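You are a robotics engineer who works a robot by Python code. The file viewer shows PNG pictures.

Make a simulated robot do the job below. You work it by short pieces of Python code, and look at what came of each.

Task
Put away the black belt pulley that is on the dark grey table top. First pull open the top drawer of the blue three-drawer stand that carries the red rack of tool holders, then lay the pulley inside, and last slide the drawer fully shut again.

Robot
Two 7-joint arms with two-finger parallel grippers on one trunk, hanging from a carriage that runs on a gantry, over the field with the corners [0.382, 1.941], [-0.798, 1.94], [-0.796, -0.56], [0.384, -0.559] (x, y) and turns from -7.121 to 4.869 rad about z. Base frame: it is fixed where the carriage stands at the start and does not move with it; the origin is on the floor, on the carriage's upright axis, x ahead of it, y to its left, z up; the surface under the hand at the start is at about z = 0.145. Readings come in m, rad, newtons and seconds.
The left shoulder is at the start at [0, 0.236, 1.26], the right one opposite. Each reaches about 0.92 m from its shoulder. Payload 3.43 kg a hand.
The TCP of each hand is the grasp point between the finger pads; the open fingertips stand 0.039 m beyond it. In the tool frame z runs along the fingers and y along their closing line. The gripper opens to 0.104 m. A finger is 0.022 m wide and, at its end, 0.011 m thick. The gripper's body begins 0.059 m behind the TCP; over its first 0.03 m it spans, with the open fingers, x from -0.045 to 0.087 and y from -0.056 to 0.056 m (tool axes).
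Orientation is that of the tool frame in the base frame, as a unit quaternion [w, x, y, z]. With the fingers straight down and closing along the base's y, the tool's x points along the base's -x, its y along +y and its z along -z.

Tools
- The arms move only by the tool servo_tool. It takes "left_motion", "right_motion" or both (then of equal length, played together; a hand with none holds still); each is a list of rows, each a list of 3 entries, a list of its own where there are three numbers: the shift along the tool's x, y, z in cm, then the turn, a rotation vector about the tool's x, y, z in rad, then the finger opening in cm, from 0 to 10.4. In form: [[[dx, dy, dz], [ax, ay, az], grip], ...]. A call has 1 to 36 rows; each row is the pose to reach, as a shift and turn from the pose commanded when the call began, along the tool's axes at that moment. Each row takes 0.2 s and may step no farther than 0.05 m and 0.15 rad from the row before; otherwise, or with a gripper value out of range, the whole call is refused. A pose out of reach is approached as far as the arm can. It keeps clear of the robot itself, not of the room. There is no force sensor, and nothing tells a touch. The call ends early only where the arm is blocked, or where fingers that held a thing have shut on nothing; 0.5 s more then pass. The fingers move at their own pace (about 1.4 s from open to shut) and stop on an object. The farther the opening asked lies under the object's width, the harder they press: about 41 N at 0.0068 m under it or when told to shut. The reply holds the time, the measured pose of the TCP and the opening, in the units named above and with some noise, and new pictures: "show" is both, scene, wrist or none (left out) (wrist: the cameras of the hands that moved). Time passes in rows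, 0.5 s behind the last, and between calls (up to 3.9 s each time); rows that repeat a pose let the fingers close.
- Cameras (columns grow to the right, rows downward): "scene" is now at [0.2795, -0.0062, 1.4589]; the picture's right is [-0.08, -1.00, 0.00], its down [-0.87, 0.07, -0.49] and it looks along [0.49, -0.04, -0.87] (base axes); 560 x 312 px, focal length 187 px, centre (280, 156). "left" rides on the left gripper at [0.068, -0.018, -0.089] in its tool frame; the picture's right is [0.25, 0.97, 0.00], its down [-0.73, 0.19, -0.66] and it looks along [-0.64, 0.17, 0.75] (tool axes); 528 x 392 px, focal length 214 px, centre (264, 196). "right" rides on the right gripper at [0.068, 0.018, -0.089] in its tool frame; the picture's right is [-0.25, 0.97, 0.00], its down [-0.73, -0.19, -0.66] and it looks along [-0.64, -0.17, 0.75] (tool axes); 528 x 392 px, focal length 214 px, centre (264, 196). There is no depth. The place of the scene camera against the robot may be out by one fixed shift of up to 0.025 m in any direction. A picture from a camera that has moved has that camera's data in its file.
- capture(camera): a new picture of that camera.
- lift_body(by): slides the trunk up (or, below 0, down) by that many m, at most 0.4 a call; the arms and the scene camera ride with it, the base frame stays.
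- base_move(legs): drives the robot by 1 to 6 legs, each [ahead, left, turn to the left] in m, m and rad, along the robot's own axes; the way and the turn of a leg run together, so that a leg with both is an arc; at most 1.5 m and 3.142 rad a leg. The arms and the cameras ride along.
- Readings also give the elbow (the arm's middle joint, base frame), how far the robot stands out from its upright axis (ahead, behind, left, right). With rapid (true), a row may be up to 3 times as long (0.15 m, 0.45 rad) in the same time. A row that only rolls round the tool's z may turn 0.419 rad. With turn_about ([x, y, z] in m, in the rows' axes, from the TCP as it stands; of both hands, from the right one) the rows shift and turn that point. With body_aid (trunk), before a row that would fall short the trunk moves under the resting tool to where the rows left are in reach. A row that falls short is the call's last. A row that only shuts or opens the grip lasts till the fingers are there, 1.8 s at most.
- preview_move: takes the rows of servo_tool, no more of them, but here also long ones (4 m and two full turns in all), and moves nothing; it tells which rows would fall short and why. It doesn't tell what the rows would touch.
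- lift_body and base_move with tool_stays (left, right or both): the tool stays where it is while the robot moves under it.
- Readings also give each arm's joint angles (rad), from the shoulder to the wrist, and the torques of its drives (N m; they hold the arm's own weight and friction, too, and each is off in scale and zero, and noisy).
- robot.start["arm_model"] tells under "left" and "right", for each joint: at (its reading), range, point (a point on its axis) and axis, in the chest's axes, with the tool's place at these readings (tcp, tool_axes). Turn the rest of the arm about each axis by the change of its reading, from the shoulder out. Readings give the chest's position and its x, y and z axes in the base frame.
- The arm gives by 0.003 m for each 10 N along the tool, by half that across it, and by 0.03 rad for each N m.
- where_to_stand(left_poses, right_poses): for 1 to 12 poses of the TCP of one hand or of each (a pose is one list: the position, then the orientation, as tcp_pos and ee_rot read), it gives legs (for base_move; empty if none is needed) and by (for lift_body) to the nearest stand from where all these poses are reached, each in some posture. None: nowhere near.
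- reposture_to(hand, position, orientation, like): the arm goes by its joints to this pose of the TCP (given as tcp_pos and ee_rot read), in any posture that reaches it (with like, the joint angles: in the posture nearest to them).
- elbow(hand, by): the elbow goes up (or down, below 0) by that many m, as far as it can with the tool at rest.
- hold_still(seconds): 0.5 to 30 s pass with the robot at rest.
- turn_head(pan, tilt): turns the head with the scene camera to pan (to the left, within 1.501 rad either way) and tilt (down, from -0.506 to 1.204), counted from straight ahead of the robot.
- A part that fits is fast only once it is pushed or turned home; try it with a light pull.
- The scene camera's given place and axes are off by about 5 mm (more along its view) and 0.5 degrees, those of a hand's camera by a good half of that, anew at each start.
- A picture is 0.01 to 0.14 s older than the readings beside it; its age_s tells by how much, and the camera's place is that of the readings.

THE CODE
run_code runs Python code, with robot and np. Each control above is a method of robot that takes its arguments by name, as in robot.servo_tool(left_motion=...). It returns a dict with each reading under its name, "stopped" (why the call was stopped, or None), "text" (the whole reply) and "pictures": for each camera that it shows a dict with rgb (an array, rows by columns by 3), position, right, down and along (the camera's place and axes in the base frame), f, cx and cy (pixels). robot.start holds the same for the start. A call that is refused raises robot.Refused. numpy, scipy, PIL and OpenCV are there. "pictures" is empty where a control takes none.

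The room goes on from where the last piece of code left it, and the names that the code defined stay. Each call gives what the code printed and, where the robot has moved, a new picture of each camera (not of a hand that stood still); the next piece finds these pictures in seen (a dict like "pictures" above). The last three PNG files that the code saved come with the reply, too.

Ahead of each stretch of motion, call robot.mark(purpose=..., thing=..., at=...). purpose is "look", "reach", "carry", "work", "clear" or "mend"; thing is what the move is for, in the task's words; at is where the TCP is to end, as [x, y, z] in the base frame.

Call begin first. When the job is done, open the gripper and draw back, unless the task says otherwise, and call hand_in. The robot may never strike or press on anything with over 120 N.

Request:
begin()

```text
The code runs in /workdir/runs/start0.
t: 0.0
left_tcp_pos: [0.4014, -0.044, 0.9922]
left_ee_rot: [0.0, 0.001, 1.0, 0.0]
left_grip_width: 0.1041
left_joint angles: [-0.611, -0.141, 1.258, 0.944, 1.847, 2.861, 2.457]
left_joint torques: [1.05, 13.73, 15.99, 7.9, -0.17, 0.02, 0.08]
left_elbow: [0.1132, 0.1574, 1.0616]
right_tcp_pos: [0.3722, -0.4002, 0.9938]
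right_ee_rot: [0.0, 0.0, 1.0, 0.0]
right_grip_width: 0.1042
right_joint angles: [0.415, -0.639, 1.581, 1.119, 1.848, 2.861, 1.431]
right_joint torques: [-0.26, 9.02, 14.6, 7.82, -0.09, 0.05, 0.09]
right_elbow: [0.0503, -0.26, 1.0648]
trunk travel left (down, up): [-0.273, 0.367]
robot x, y, heading: [0.0002, 0.0022, 0.004]
stands out: [0.463, 0.176, 0.335, 0.466]
chest position: [0.0005, 0.0004, 1.26]
chest axes: [[1.0, 0.0, 0.0], [0.0, 1.0, 0.0], [0.0, 0.0, 1.0]]
head pan, tilt: [-0.079, 1.061]
at 0 s; pictures: scene, right, left
```

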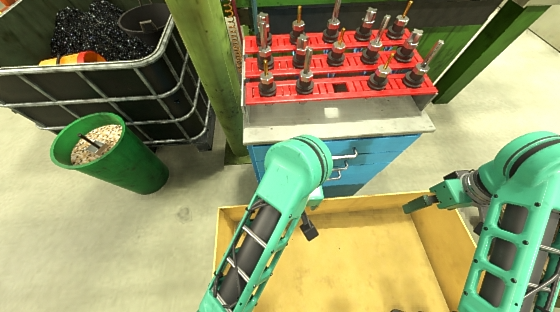

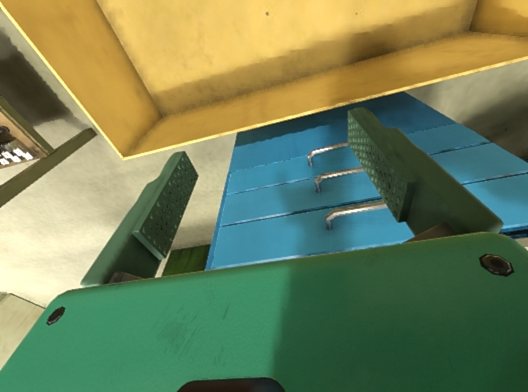

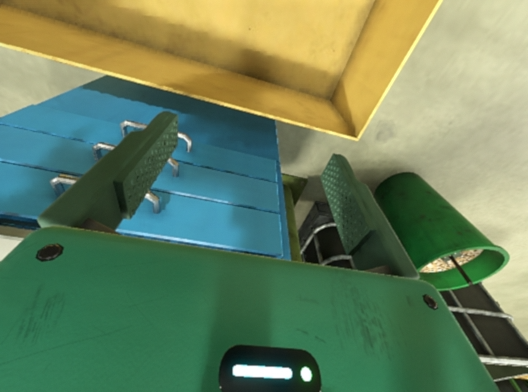

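```python
import json, cv2
from PIL import Image
print(robot.start.keys())
print(robot.start['text'])
print(robot.start['arm_model'])
P=robot.start['pictures']
for k,v in P.items():
    print(k,{a:b for a,b in v.items() if a!='rgb'})
def save(p,name,s=3,box=None):
    im=p['rgb'] if isinstance(p,dict) else p
    im=np.asarray(im).astype(np.uint8)
    if box: im=im[box[1]:box[3],box[0]:box[2]]
    Image.fromarray(cv2.resize(im,None,fx=s,fy=s,interpolation=cv2.INTER_CUBIC)).save(name)
save(P['scene'],'s0.png')
print([m for m in dir(robot) if not m.startswith('_')])
```

```text
dict_keys(['stopped', 'text', 't', 'left_tcp_pos', 'left_ee_rot', 'left_grip_width', 'left_joint angles', 'left_joint torques', 'left_elbow', 'right_tcp_pos', 'right_ee_rot', 'right_grip_width', 'right_joint angles', 'right_joint torques', 'right_elbow', 'trunk travel left (down, up)', 'robot x, y, heading', 'stands out', 'chest position', 'chest axes', 'head pan, tilt', 'pictures', 'arm_model'])
t: 0.0
left_tcp_pos: [0.4014, -0.044, 0.9922]
left_ee_rot: [0.0, 0.001, 1.0, 0.0]
left_grip_width: 0.1041
left_joint angles: [-0.611, -0.141, 1.258, 0.944, 1.847, 2.861, 2.457]
left_joint torques: [1.05, 13.73, 15.99, 7.9, -0.17, 0.02, 0.08]
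left_elbow: [0.1132, 0.1574, 1.0616]
right_tcp_pos: [0.3722, -0.4002, 0.9938]
right_ee_rot: [0.0, 0.0, 1.0, 0.0]
right_grip_width: 0.1042
right_joint angles: [0.415, -0.639, 1.581, 1.119, 1.848, 2.861, 1.431]
right_joint torques: [-0.26, 9.02, 14.6, 7.82, -0.09, 0.05, 0.09]
right_elbow: [0.0503, -0.26, 1.0648]
trunk travel left (down, up): [-0.273, 0.367]
robot x, y, heading: [0.0002, 0.0022, 0.004]
stands out: [0.463, 0.176, 0.335, 0.466]
chest position: [0.0005, 0.0004, 1.26]
chest axes: [[1.0, 0.0, 0.0], [0.0, 1.0, 0.0], [0.0, 0.0, 1.0]]
head pan, tilt: [-0.079, 1.061]
{'left': {'at': [-0.61052, -0.14207, 1.25838, 0.94387, 1.84691, 2.8599, 2.4576], 'range': [[-1.8675, 1.8675], [-1.15192, 2.16421], [-0.45379, 1.65806], [0.03491, 2.56563], [-2.86234, 2.86234], [-2.86234, 2.86234], [-3.00197, 3.00197]], 'point': [[0.0, 0.2359, 0.1028], [0.0, 0.2359, 0.0], [-0.0188, 0.249, -0.1601], [0.1138, 0.1563, -0.1973], [0.2154, 0.0852, -0.1738], [0.4006, -0.0444, -0.0534], [0.4006, -0.0444, -0.1234]], 'axis': [[0.0, 0.0, 1.0], [-0.5734, -0.8193, 0.0], [-0.5734, -0.8193, 0.0], [-0.5734, -0.8193, 0.0], [-0.7231, 0.506, -0.4701], [-0.5472, 0.6711, 0.5002], [0.0, 0.0, 1.0]], 'slides': [False, False, False, False, False, False, False], 'tcp': [0.4006, -0.0444, -0.2679], 'tool_axes': [[-1.0, 0.0, 0.0], [0.0, 1.0, 0.0], [0.0, 0.0, -1.0]]}, 'right': {'at': [0.41591, -0.63879, 1.5804, 1.11928, 1.84761, 2.8599, 1.43152], 'range': [[-1.8675, 1.8675], [-1.15192, 2.16421], [-0.45379, 1.65806], [0.03491, 2.56563], [-2.86234, 2.86234], [-2.86234, 2.86234], [-3.00197, 3.00197]], 'point': [[0.0, -0.2359, 0.1028], [0.0, -0.2359, 0.0], [-0.0882, -0.197, -0.1298], [0.0516, -0.2587, -0.1946], [0.165, -0.3088, -0.171], [0.3717, -0.4001, -0.0504], [0.3718, -0.4, -0.1204]], 'axis': [[0.0, 0.0, -1.0], [-0.404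, -0.9148, 0.0], [-0.404, -0.9148, 0.0], [-0.404, -0.9148, 0.0], [0.8071, -0.3564, 0.4707], [0.858, -0.1202, -0.4995], [0.0009, 0.0002, -1.0]], 'slides': [False, False, False, False, False, False, False], 'tcp': [0.3719, -0.4, -0.2649], 'tool_axes': [[-1.0, 0.0002, -0.0008], [0.0002, 1.0, 0.0002], [0.0009, 0.0002, -1.0]]}}
scene {'position': array([ 0.2795, -0.0062,  1.4589]), 'right': array([-0.0781, -0.9969,  0.    ]), 'down': array([-0.8701,  0.0682, -0.4882]), 'along': array([ 0.4867, -0.0381, -0.8727]), 'f': 187.1, 'cx': 280.0, 'cy': 156.0, 'age_s': 0.106}
right {'position': array([ 0.3037, -0.3829,  1.0828]), 'right': array([ 2.544e-01,  9.671e-01, -6.000e-04]), 'down': array([ 0.7276, -0.1909,  0.6588]), 'along': array([ 0.637 , -0.168 , -0.7523]), 'f': 213.6, 'cx': 264.0, 'cy': 196.0, 'age_s': 0.106}
left {'position': array([ 0.3328, -0.0613,  1.0814]), 'right': array([-2.522e-01,  9.677e-01,  3.000e-04]), 'down': array([0.7292, 0.1897, 0.6575]), 'along': array([ 0.6362,  0.166 , -0.7535]), 'f': 213.6, 'cx': 264.0, 'cy': 196.0, 'age_s': 0.101}
['Refused', 'start']
at 0 s; pictures: s0.png
```

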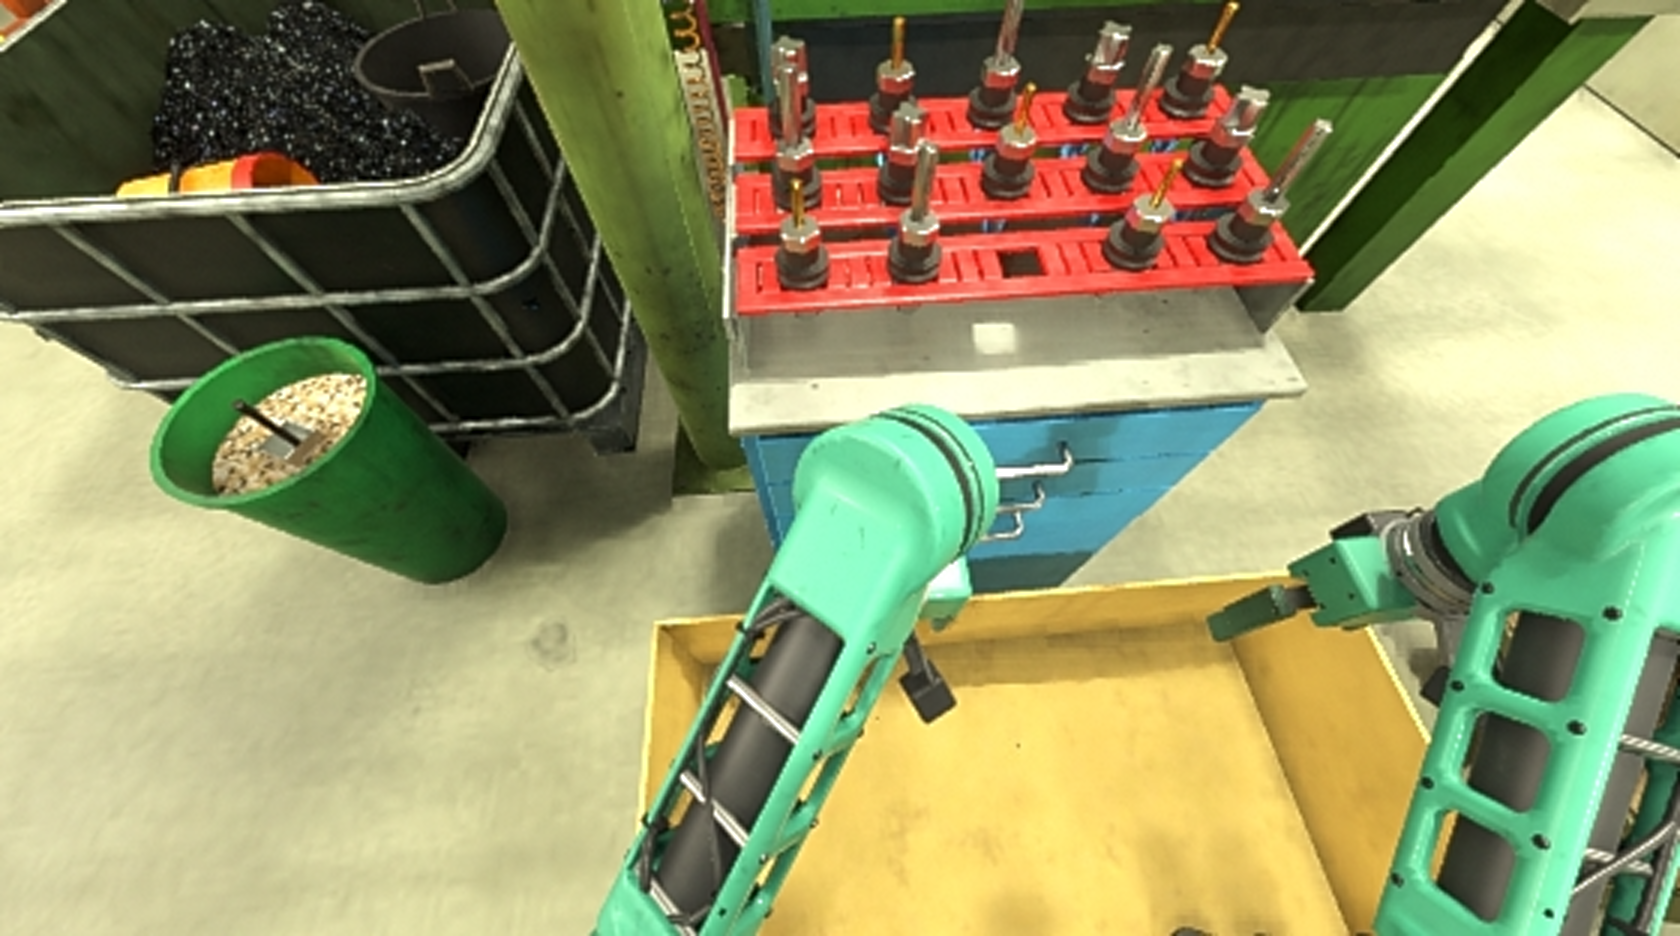

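```python
robot.mark(purpose="look",thing="dark grey table top with the belt pulley",at=[0.4014,-0.044,0.9922])
r=robot.turn_head(pan=1.45,tilt=0.55)
print(r['text'])
H1=r['pictures']['scene']
print({a:b for a,b in H1.items() if a!='rgb'})
save(H1,'h1.png')
```

```text
t: 2.0
left_tcp_pos: [0.4014, -0.044, 0.9922]
left_ee_rot: [0.0, 0.001, 1.0, 0.0]
left_grip_width: 0.1041
left_joint angles: [-0.611, -0.141, 1.258, 0.944, 1.847, 2.861, 2.457]
left_joint torques: [0.44, 14.12, 16.32, 7.88, -0.16, -0.1, 0.18]
left_elbow: [0.1132, 0.1574, 1.0616]
right_tcp_pos: [0.3722, -0.4002, 0.9938]
right_ee_rot: [0.0, 0.0, 1.0, 0.0]
right_grip_width: 0.1042
right_joint angles: [0.415, -0.639, 1.581, 1.119, 1.848, 2.861, 1.431]
right_joint torques: [-0.32, 9.0, 14.81, 7.6, -0.01, 0.04, 0.13]
right_elbow: [0.0503, -0.26, 1.0648]
trunk travel left (down, up): [-0.273, 0.367]
robot x, y, heading: [0.0002, 0.0022, 0.004]
stands out: [0.463, 0.176, 0.335, 0.466]
chest position: [0.0005, 0.0004, 1.26]
chest axes: [[1.0, 0.0, 0.0], [0.0, 1.0, 0.0], [0.0, 0.0, 1.0]]
head pan, tilt: [1.45, 0.55]
{'position': array([0.2137, 0.1133, 1.5094]), 'right': array([ 0.9928, -0.1196,  0.    ]), 'down': array([-0.0625, -0.5192, -0.8523]), 'along': array([ 0.1019,  0.8462, -0.523 ]), 'f': 187.1, 'cx': 280.0, 'cy': 156.0, 'age_s': 0.122}
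at 2 s; pictures: scene, h1.png
```

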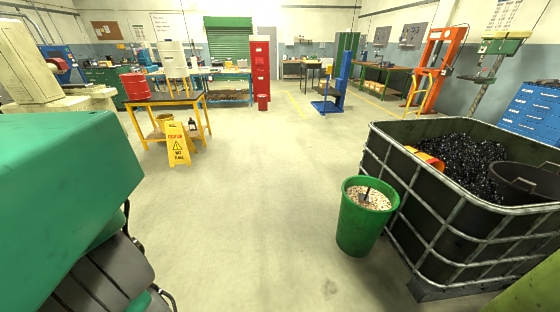

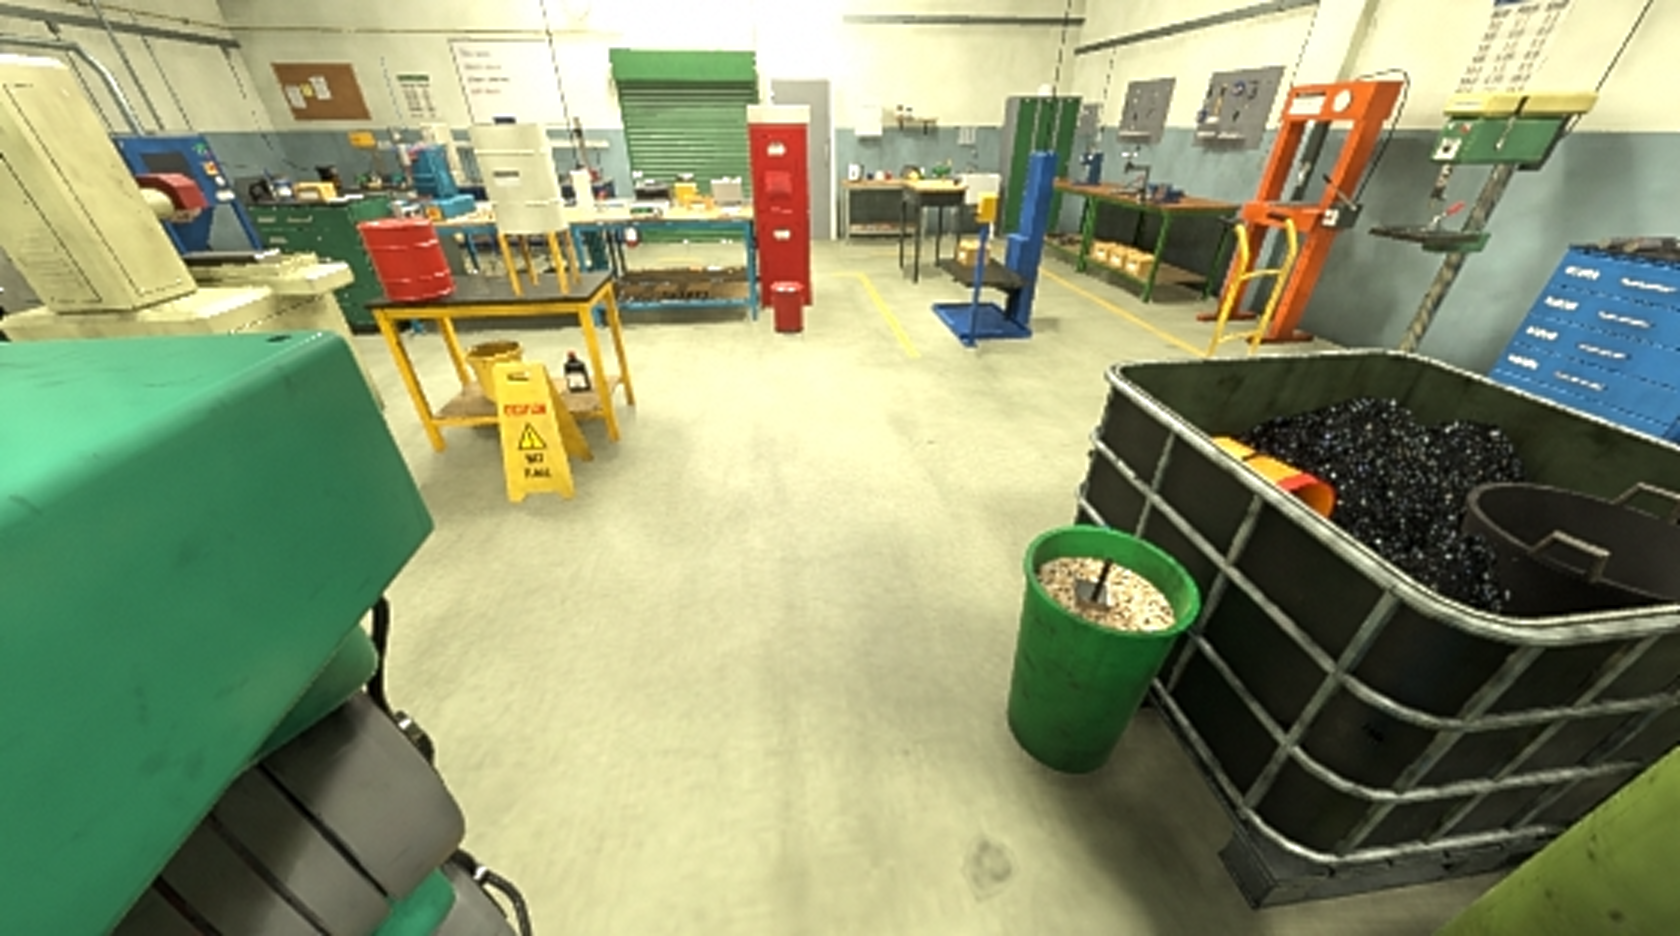

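```python
def ray(p,u,v):
    d=np.array(p['along'])+np.array(p['right'])*(u-p['cx'])/p['f']+np.array(p['down'])*(v-p['cy'])/p['f']
    return np.array(p['position']),d/np.linalg.norm(d)
def onz(p,u,v,z):
    o,d=ray(p,u,v); return o+d*(z-o[2])/d[2]
def proj(p,X):
    d=np.array(X)-p['position']; z=d@p['along']
    return np.array([p['cx']+p['f']*(d@p['right'])/z,p['cy']+p['f']*(d@p['down'])/z])
def tri(obs):
    A=np.zeros((3,3));b=np.zeros(3)
    for p,u,v in obs:
        o,d=ray(p,u,v);M=np.eye(3)-np.outer(d,d);A+=M;b+=M@o
    X=np.linalg.solve(A,b)
    return X,[np.round(proj(p,X)-[u,v],1) for p,u,v in obs]
np.set_printoptions(precision=4,suppress=True)
for uv in [(440,452),(615,440),(632,403),(515,502),(1075,765)]:
    print(uv,onz(H1,uv[0]/3,uv[1]/3,0))
save(H1,'h1c.png',8,(100,50,230,170))
r=robot.turn_head(pan=-1.5,tilt=0.6)
H2=r['pictures']['scene']
save(H2,'h2.png')
```

```text
(440, 452) [-1.6138  2.9772  0.    ]
(615, 440) [-0.7066  3.0035 -0.    ]
(632, 403) [-0.7068  3.4951  0.    ]
(515, 502) [-1.0385  2.4353  0.    ]
(1075, 765) [0.9645 0.9213 0.    ]
at 5 s; pictures: scene, h1c.png, h2.png
```

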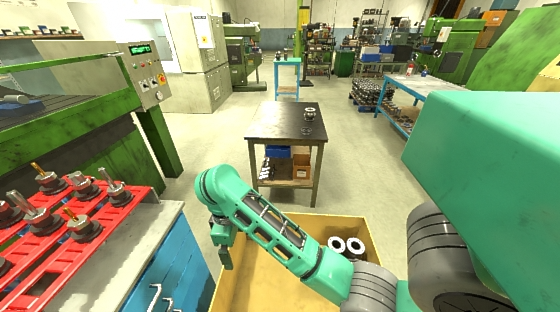

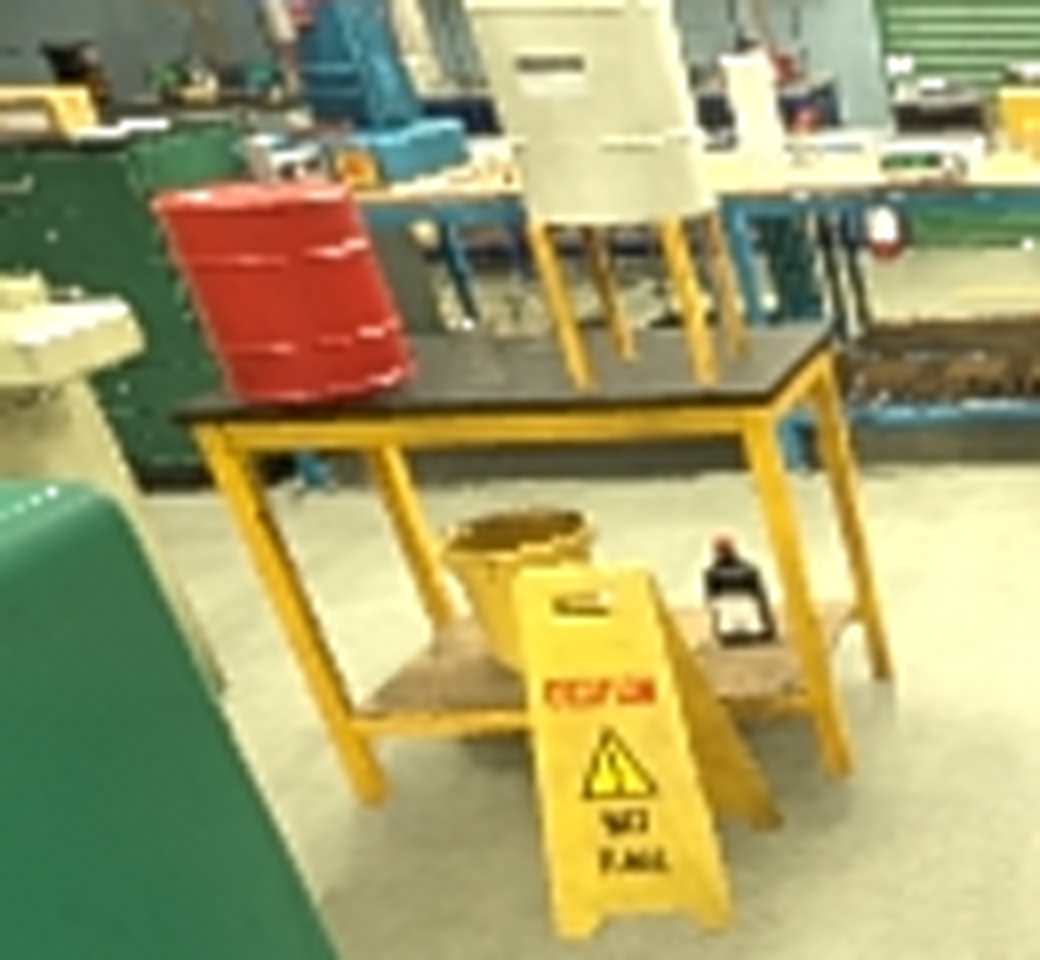

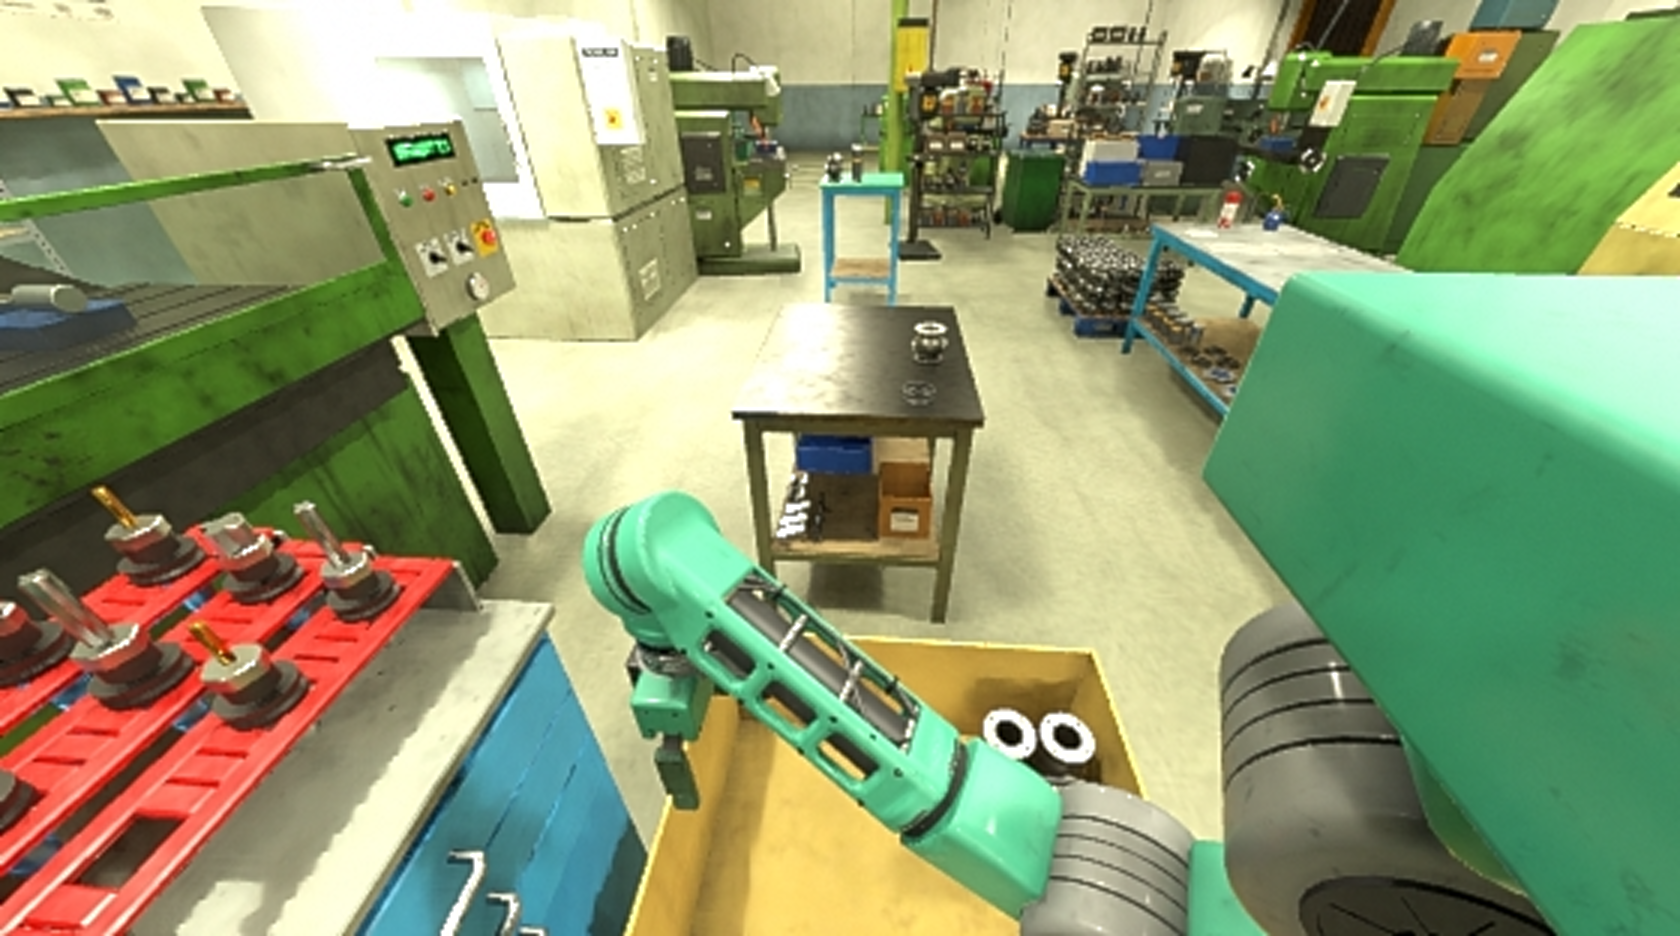

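```python
print({a:b for a,b in H2.items() if a!='rgb'})
def avgcap(cam,n=6):
    ims=[]
    for i in range(n):
        p=robot.capture(camera=cam)['pictures'][cam]; ims.append(p['rgb'].astype(float))
    p=dict(p); p['rgb']=np.mean(ims,0); return p
H2=avgcap('scene')
save(H2,'h2c.png',12,(240,90,335,160))
save(P['right'],'r0.png',5,(200,80,440,280))
save(P['left'],'l0.png',5,(30,70,300,270))
for uv in [(938,622)]:
    print(uv,onz(H2,uv[0]/3,uv[1]/3,0))
for z in [.7,.75,.8,.85,.9]:
    print(z,[onz(H2,uv[0]/3,uv[1]/3,z) for uv in [(733,413),(984,419),(919,392),(930,355)]])
```

```text
{'position': array([ 0.2082, -0.1116,  1.5036]), 'right': array([-0.9973, -0.0731,  0.    ]), 'down': array([-0.0414,  0.5645, -0.8244]), 'along': array([ 0.0602, -0.8222, -0.566 ]), 'f': 187.1, 'cx': 280.0, 'cy': 156.0, 'age_s': 0.12}
(938, 622) [-0.0296 -1.4024  0.    ]
0.7 [array([ 0.6295, -1.5418,  0.7   ]), array([-0.1042, -1.5597,  0.7   ]), array([ 0.0763, -1.7191,  0.7   ]), array([ 0.0246, -2.0151,  0.7   ])]
0.75 [array([ 0.6033, -1.4528,  0.75  ]), array([-0.0847, -1.4696,  0.75  ]), array([ 0.0845, -1.6191,  0.75  ]), array([ 0.0361, -1.8967,  0.75  ])]
0.8 [array([ 0.5771, -1.3638,  0.8   ]), array([-0.0653, -1.3795,  0.8   ]), array([ 0.0927, -1.5191,  0.8   ]), array([ 0.0475, -1.7782,  0.8   ])]
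0.85 [array([ 0.5508, -1.2749,  0.85  ]), array([-0.0459, -1.2894,  0.85  ]), array([ 0.101, -1.419,  0.85 ]), array([ 0.0589, -1.6598,  0.85  ])]
0.9 [array([ 0.5246, -1.1859,  0.9   ]), array([-0.0264, -1.1993,  0.9   ]), array([ 0.1092, -1.319 ,  0.9   ]), array([ 0.0703, -1.5414,  0.9   ])]
at 5 s; pictures: h2c.png, r0.png, l0.png
```

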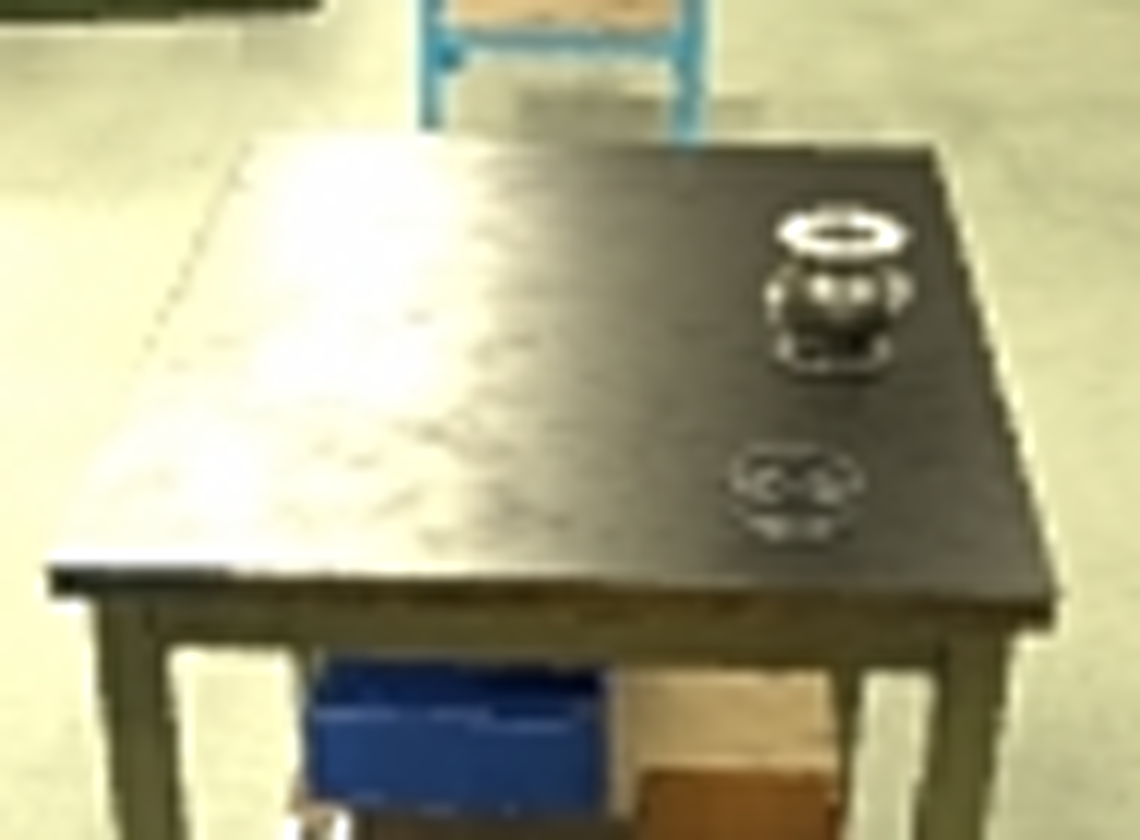

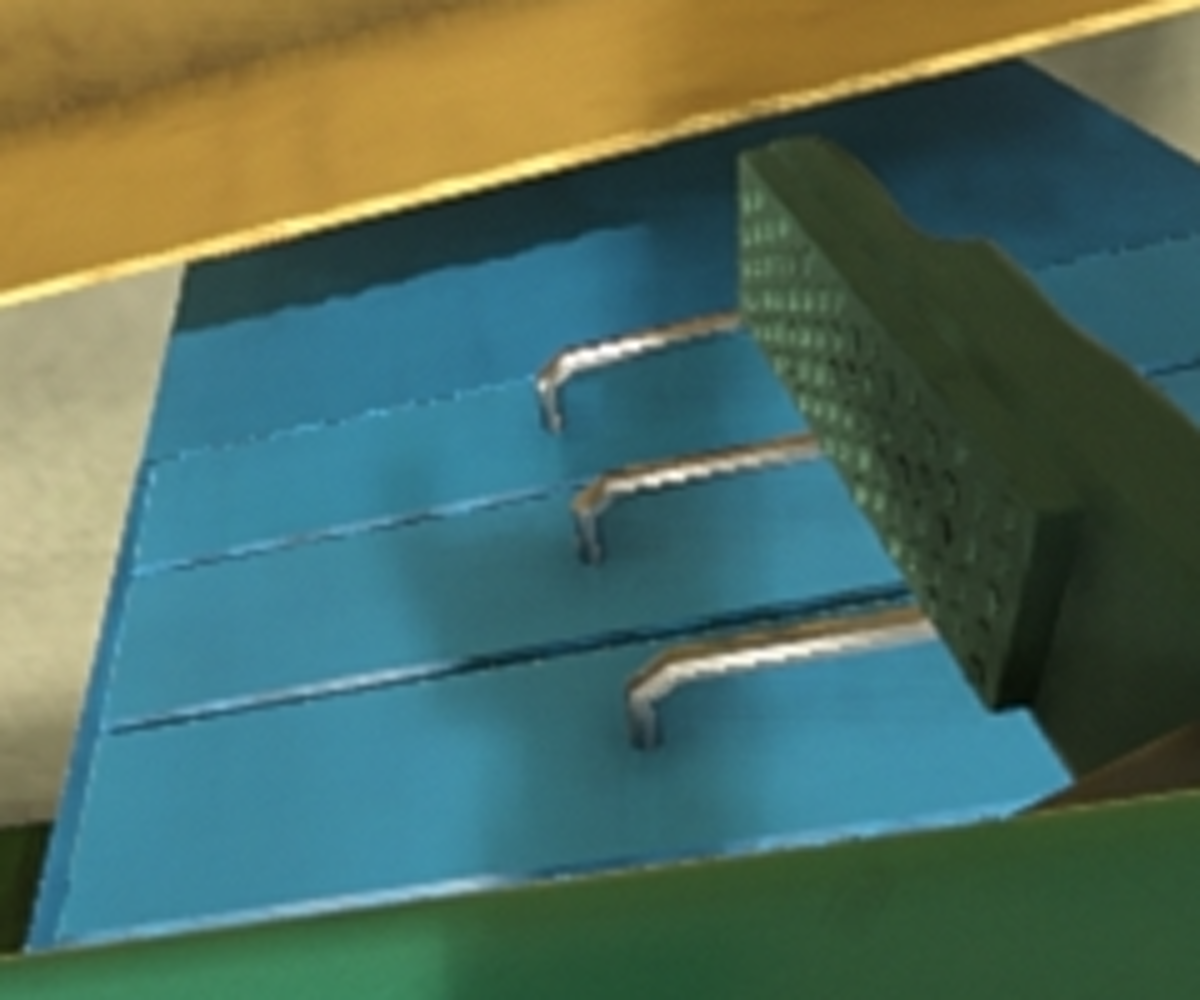

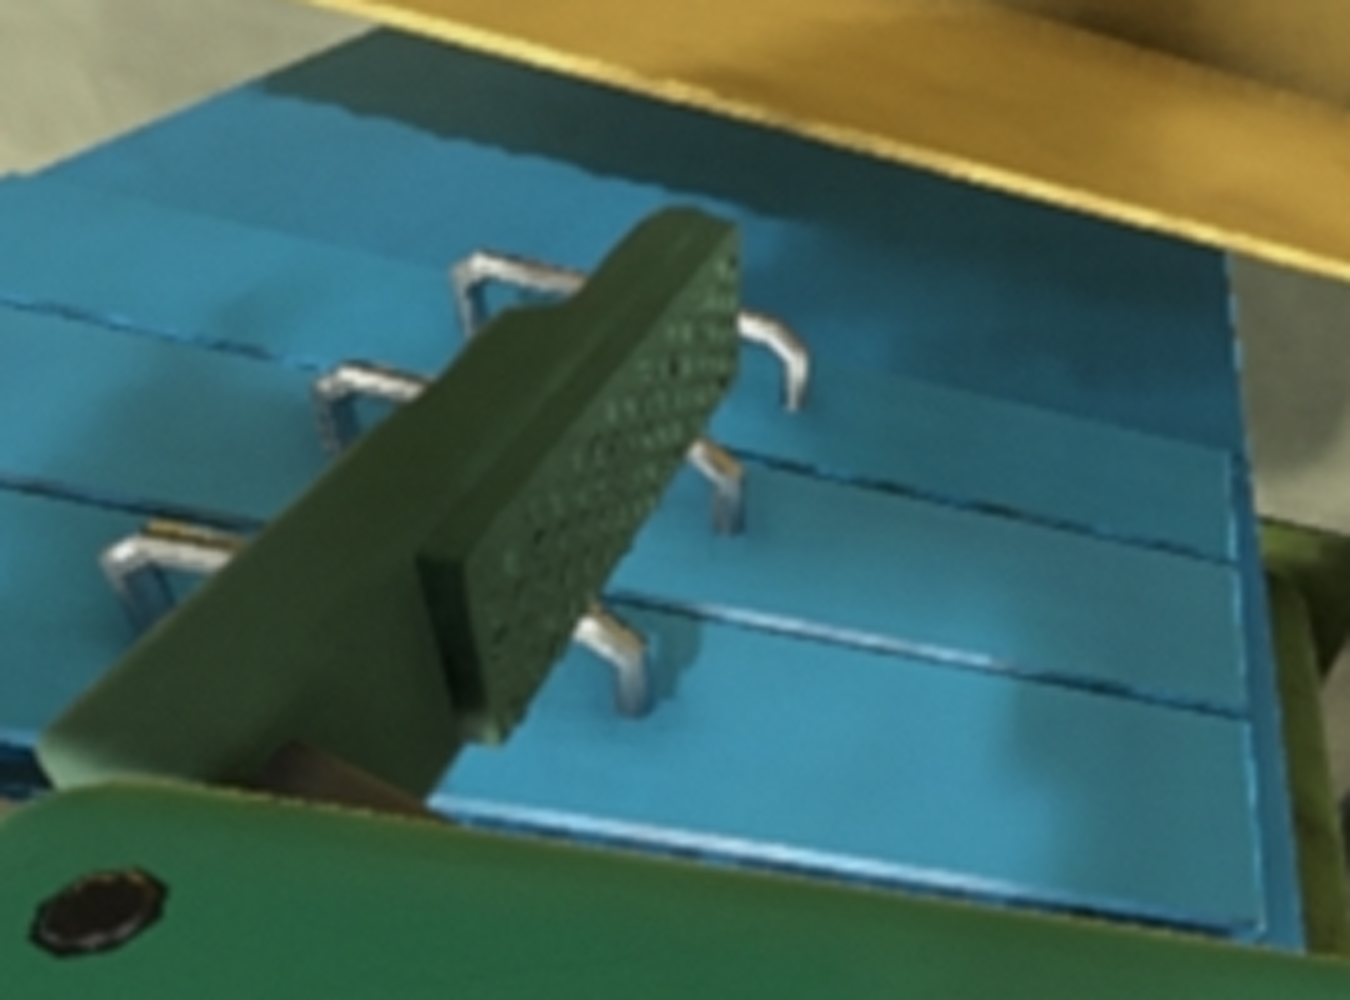

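```python
save(P['scene'],'s0c.png',10,(310,120,430,210))
save(H2,'h2d.png',10,(110,190,230,312))
R0=P['right'];L0=P['left'];S0=P['scene']
rr=lambda x,y:(R0,200+x/5,80+y/5)
ll=lambda x,y:(L0,30+x/5,70+y/5)
print('top handle right corner',tri([rr(655,678),ll(118,553)]))
print('mid handle right corner',tri([rr(595,493),ll(333,380)]))
print('bot handle right corner',tri([rr(555,370),ll(468,268)]))
```

```text
top handle right corner (array([ 0.6176, -0.3358,  0.8063]), [array([0.1, 0.3]), array([ 0.1, -0.3])])
mid handle right corner (array([ 0.6182, -0.3358,  0.6897]), [array([0. , 0.3]), array([ 0.1, -0.3])])
bot handle right corner (array([ 0.6178, -0.3359,  0.5794]), [array([0. , 0.1]), array([ 0. , -0.1])])
at 5 s; pictures: s0c.png, h2d.png
```

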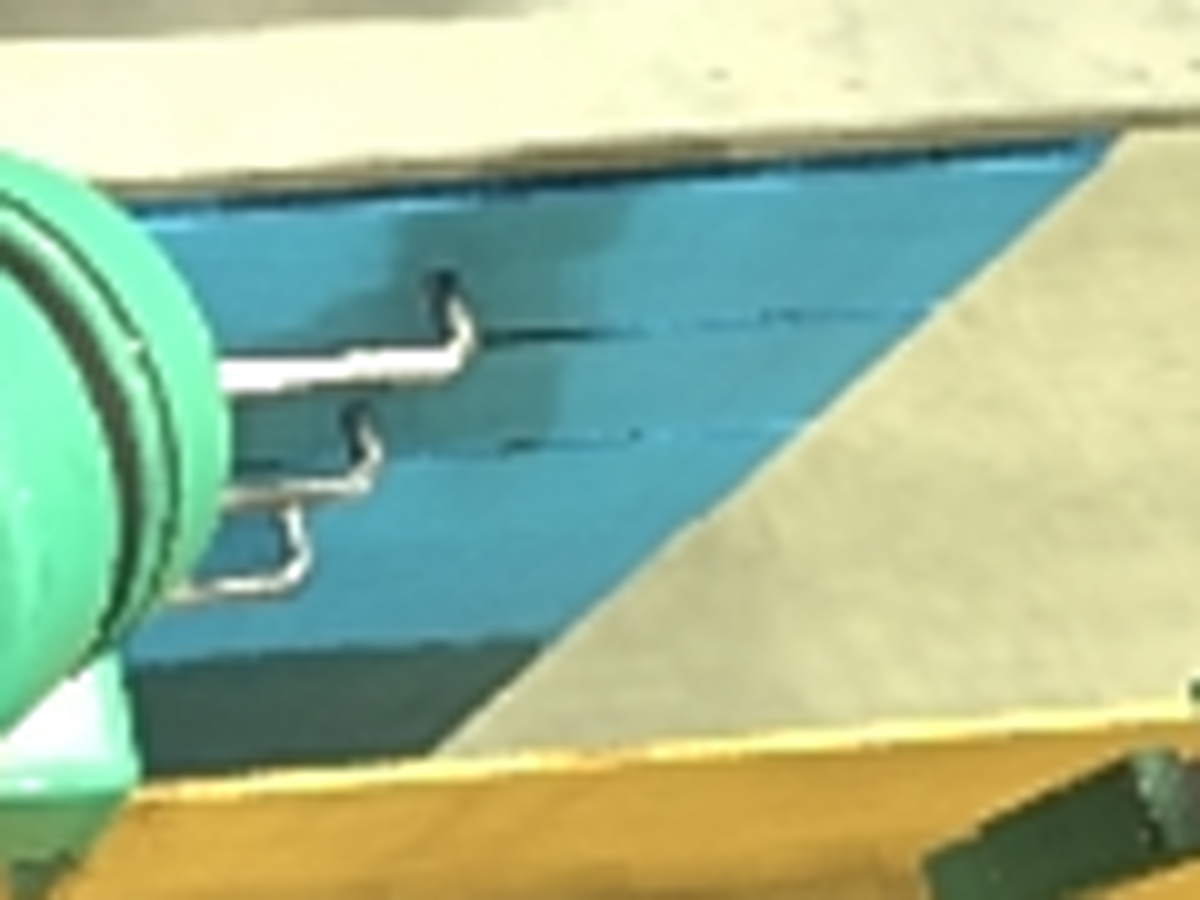

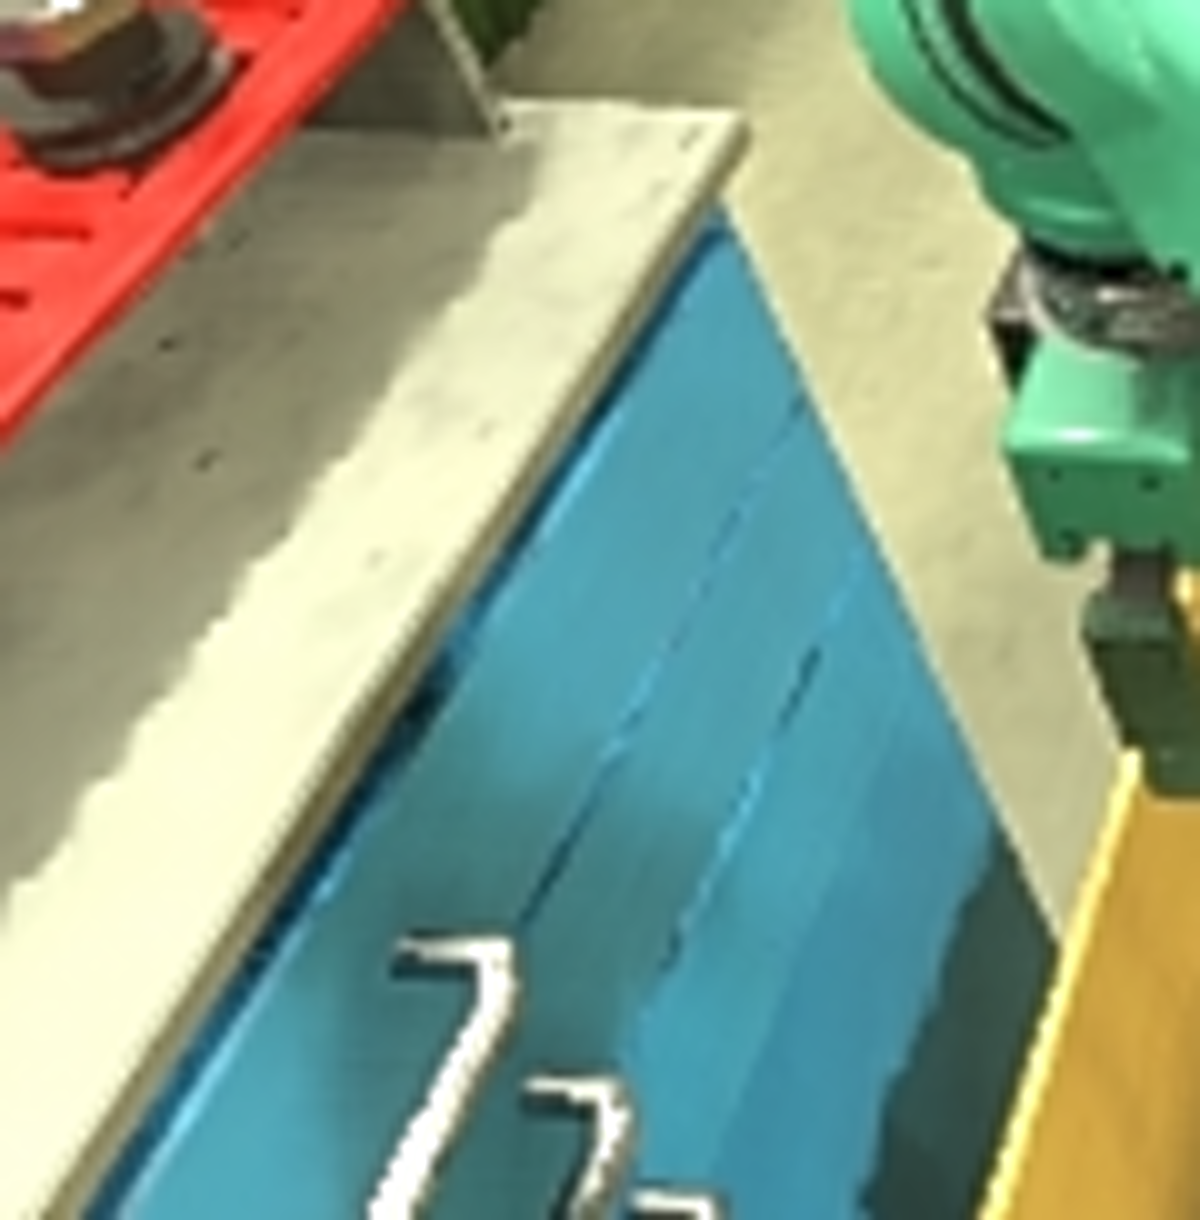

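```python
ss=lambda x,y:(S0,310+x/10,120+y/10)
hh=lambda x,y:(H2,110+x/10,190+y/10)
def onx(p,u,v,x):
    o,d=ray(p,u,v); return o+d*(x-o[0])/d[0]
print(tri([rr(655,678),ll(118,553),ss(458,355),hh(497,960)]))
print('scene only',tri([ss(458,355),hh(497,960)]))
print('foot',tri([rr(645,735),ss(440,285),hh(400,958)]), onz(*rr(645,735),.806))
print('left foot',onz(*ll(632,703),.806),onz(*ll(728,520),.690),onz(*ll(795,402),.579))
print('left corner',onz(*ll(620,640),.806),onz(*ll(725,465),.690),onz(*ll(790,342),.579))
print('bar',onz(*rr(700,660),.806),onz(*rr(910,622),.806),onz(*ll(150,543),.806),onz(*ll(590,615),.806))
for x in (.655,):
    print('top edge',onx(*ll(500,815),x),onx(*ll(1255,930),x),onx(*rr(65,940),x),onx(*rr(700,855),x))
    print('low edge',onx(*ll(620,600),x),onx(*ll(1245,718),x),onx(*rr(110,730),x),onx(*rr(890,595),x))
    print('low edge2',onx(*ll(1235,565),x),onx(*rr(135,575),x))
print('slab corner',tri([(S0,1305/3,385/3),hh(738,115)]))
print('rack corner',tri([(S0,1312/3,268/3),(H2,452/3,562/3)]))
print('bin corner',tri([(S0,655/3,622/3),(L0,357,139)]), tri([(R0,124,159),hh(1130,755)]))
from scipy.spatial.transform import Rotation as Rot, Slerp
def quat(R):
    q=Rot.from_matrix(R).as_quat(); return [q[3],q[0],q[1],q[2]]
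def mat(q): return Rot.from_quat([q[1],q[2],q[3],q[0]]).as_matrix()
Rd=np.diag([-1.,1,-1])
Rz=lambda a:Rot.from_rotvec([0,0,a]).as_matrix()
Ry=lambda a:Rot.from_rotvec([0,a,0]).as_matrix()
Rx=lambda a:Rot.from_rotvec([a,0,0]).as_matrix()
for tilt in [0,.2,.4,.6,.8]:
    R=Rz(-np.pi/2)@Ry(-tilt)@Rd
    try:
        w=robot.where_to_stand(right_poses=[[0.09,-1.50,0.845]+quat(R)])
        print(tilt,w['text'])
    except Exception as e: print(e)
```

```text
(array([ 0.6203, -0.3393,  0.8055]), [array([-1.8,  1.2]), array([-1.3,  0.2]), array([0.5, 0.4]), array([-1.2,  2.5])])
scene only (array([ 0.6477, -0.3619,  0.7585]), [array([ 0. , -0.1]), array([0.1, 0.1])])
foot (array([ 0.6553, -0.3424,  0.8024]), [array([-0.7,  0.6]), array([0.4, 0.3]), array([-0.8,  1.1])]) [ 0.6492 -0.3414  0.806 ]
left foot [ 0.6488 -0.1812  0.806 ] [ 0.6499 -0.1824  0.69  ] [ 0.6526 -0.1817  0.579 ]
left corner [ 0.6176 -0.1831  0.806 ] [ 0.6205 -0.1833  0.69  ] [ 0.6185 -0.1851  0.579 ]
bar [ 0.6115 -0.3192  0.806 ] [ 0.6108 -0.2463  0.806 ] [ 0.6117 -0.3252  0.806 ] [ 0.6082 -0.192   0.806 ]
top edge [ 0.655  -0.2042  0.8575] [0.655  0.055  0.8582] [ 0.655  -0.581   0.8561] [ 0.655  -0.3342  0.859 ]
low edge [ 0.655  -0.2072  0.7477] [0.655  0.0572 0.7494] [ 0.655  -0.5791  0.7465] [ 0.655  -0.2279  0.7493]
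low edge2 [0.655  0.0579 0.6379] [ 0.655  -0.5823  0.6327]
slab corner (array([ 0.691 , -0.6638,  0.8533]), [array([-0.3,  1.1]), array([-0.8, -0.6])])
rack corner (array([ 0.781 , -0.6298,  0.97  ]), [array([-0.4,  1.9]), array([-1.5, -1. ])])
bin corner (array([0.5551, 0.3022, 0.4531]), [array([ 0.1, -0.4]), array([ 0.5, -0.6])]) (array([ 0.2564, -0.2171,  1.2711]), [array([-18.6, -25.1]), array([22.8,  0.5])])
0 legs: None
by: None
0.2 legs: [[0.0748, -0.5596, 0.0]]
by: -0.2
0.4 legs: [[0.0748, -0.5596, 0.0]]
by: -0.2
0.6 legs: [[0.0748, -0.5596, 0.0]]
by: -0.2
0.8 legs: [[-0.0002, -0.5596, 0.0]]
by: -0.2
at 5 s; pictures: scene
```

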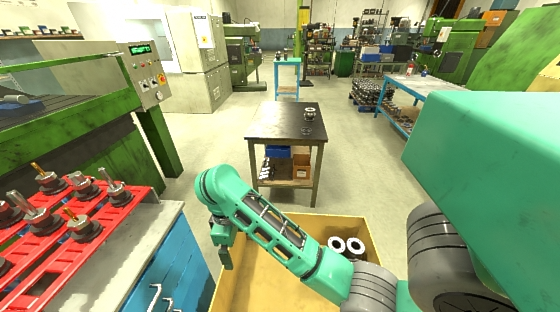

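```python
robot.mark(purpose="reach",thing="black belt pulley",at=[0.09,-1.50,0.84])
r=robot.base_move(legs=[[0.0,-0.555,0.0]])
print(r['text'])
H3=avgcap('scene')
print({a:b for a,b in H3.items() if a!='rgb'})
save(H3,'h3.png')
c=proj(H3,[0.09,-1.5,0.82]).astype(int);print(c)
B3=(c[0]-30,c[1]-25,c[0]+30,c[1]+25)
save(H3,'h3c.png',18,B3)
```

```text
t: 8.2
left_tcp_pos: [0.3978, -0.5914, 0.9924]
left_ee_rot: [0.0, 0.006, 1.0, 0.0]
left_grip_width: 0.1041
left_joint angles: [-0.611, -0.141, 1.258, 0.944, 1.847, 2.861, 2.457]
left_joint torques: [0.37, 14.07, 15.83, 9.0, -0.08, -0.04, 0.07]
left_elbow: [0.1134, -0.39, 1.0616]
right_tcp_pos: [0.3652, -0.9467, 0.9943]
right_ee_rot: [0.0, 0.005, 1.0, 0.0]
right_grip_width: 0.1042
right_joint angles: [0.415, -0.639, 1.581, 1.119, 1.848, 2.861, 1.431]
right_joint torques: [-0.26, 8.63, 14.47, 8.04, -0.09, -0.01, 0.2]
right_elbow: [0.0457, -0.8022, 1.0662]
trunk travel left (down, up): [-0.273, 0.367]
robot x, y, heading: [-0.0006, -0.5449, -0.012]
stands out: [0.463, 0.176, 0.335, 0.465]
chest position: [-0.0017, -0.5424, 1.2604]
chest axes: [[0.9999, -0.0103, 0.0], [0.0103, 0.9999, 0.0005], [0.0, -0.0005, 1.0]]
head pan, tilt: [-1.497, 0.602]
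{'position': array([ 0.2044, -0.6566,  1.5036]), 'right': array([-0.998 , -0.0628,  0.    ]), 'down': array([-0.0355,  0.5653, -0.8241]), 'along': array([ 0.0517, -0.8225, -0.5664]), 'f': 187.1, 'cx': 280.0, 'cy': 156.0, 'age_s': 0.121}
[309 171]
at 8 s; pictures: scene, right, left, h3.png, h3c.png
```

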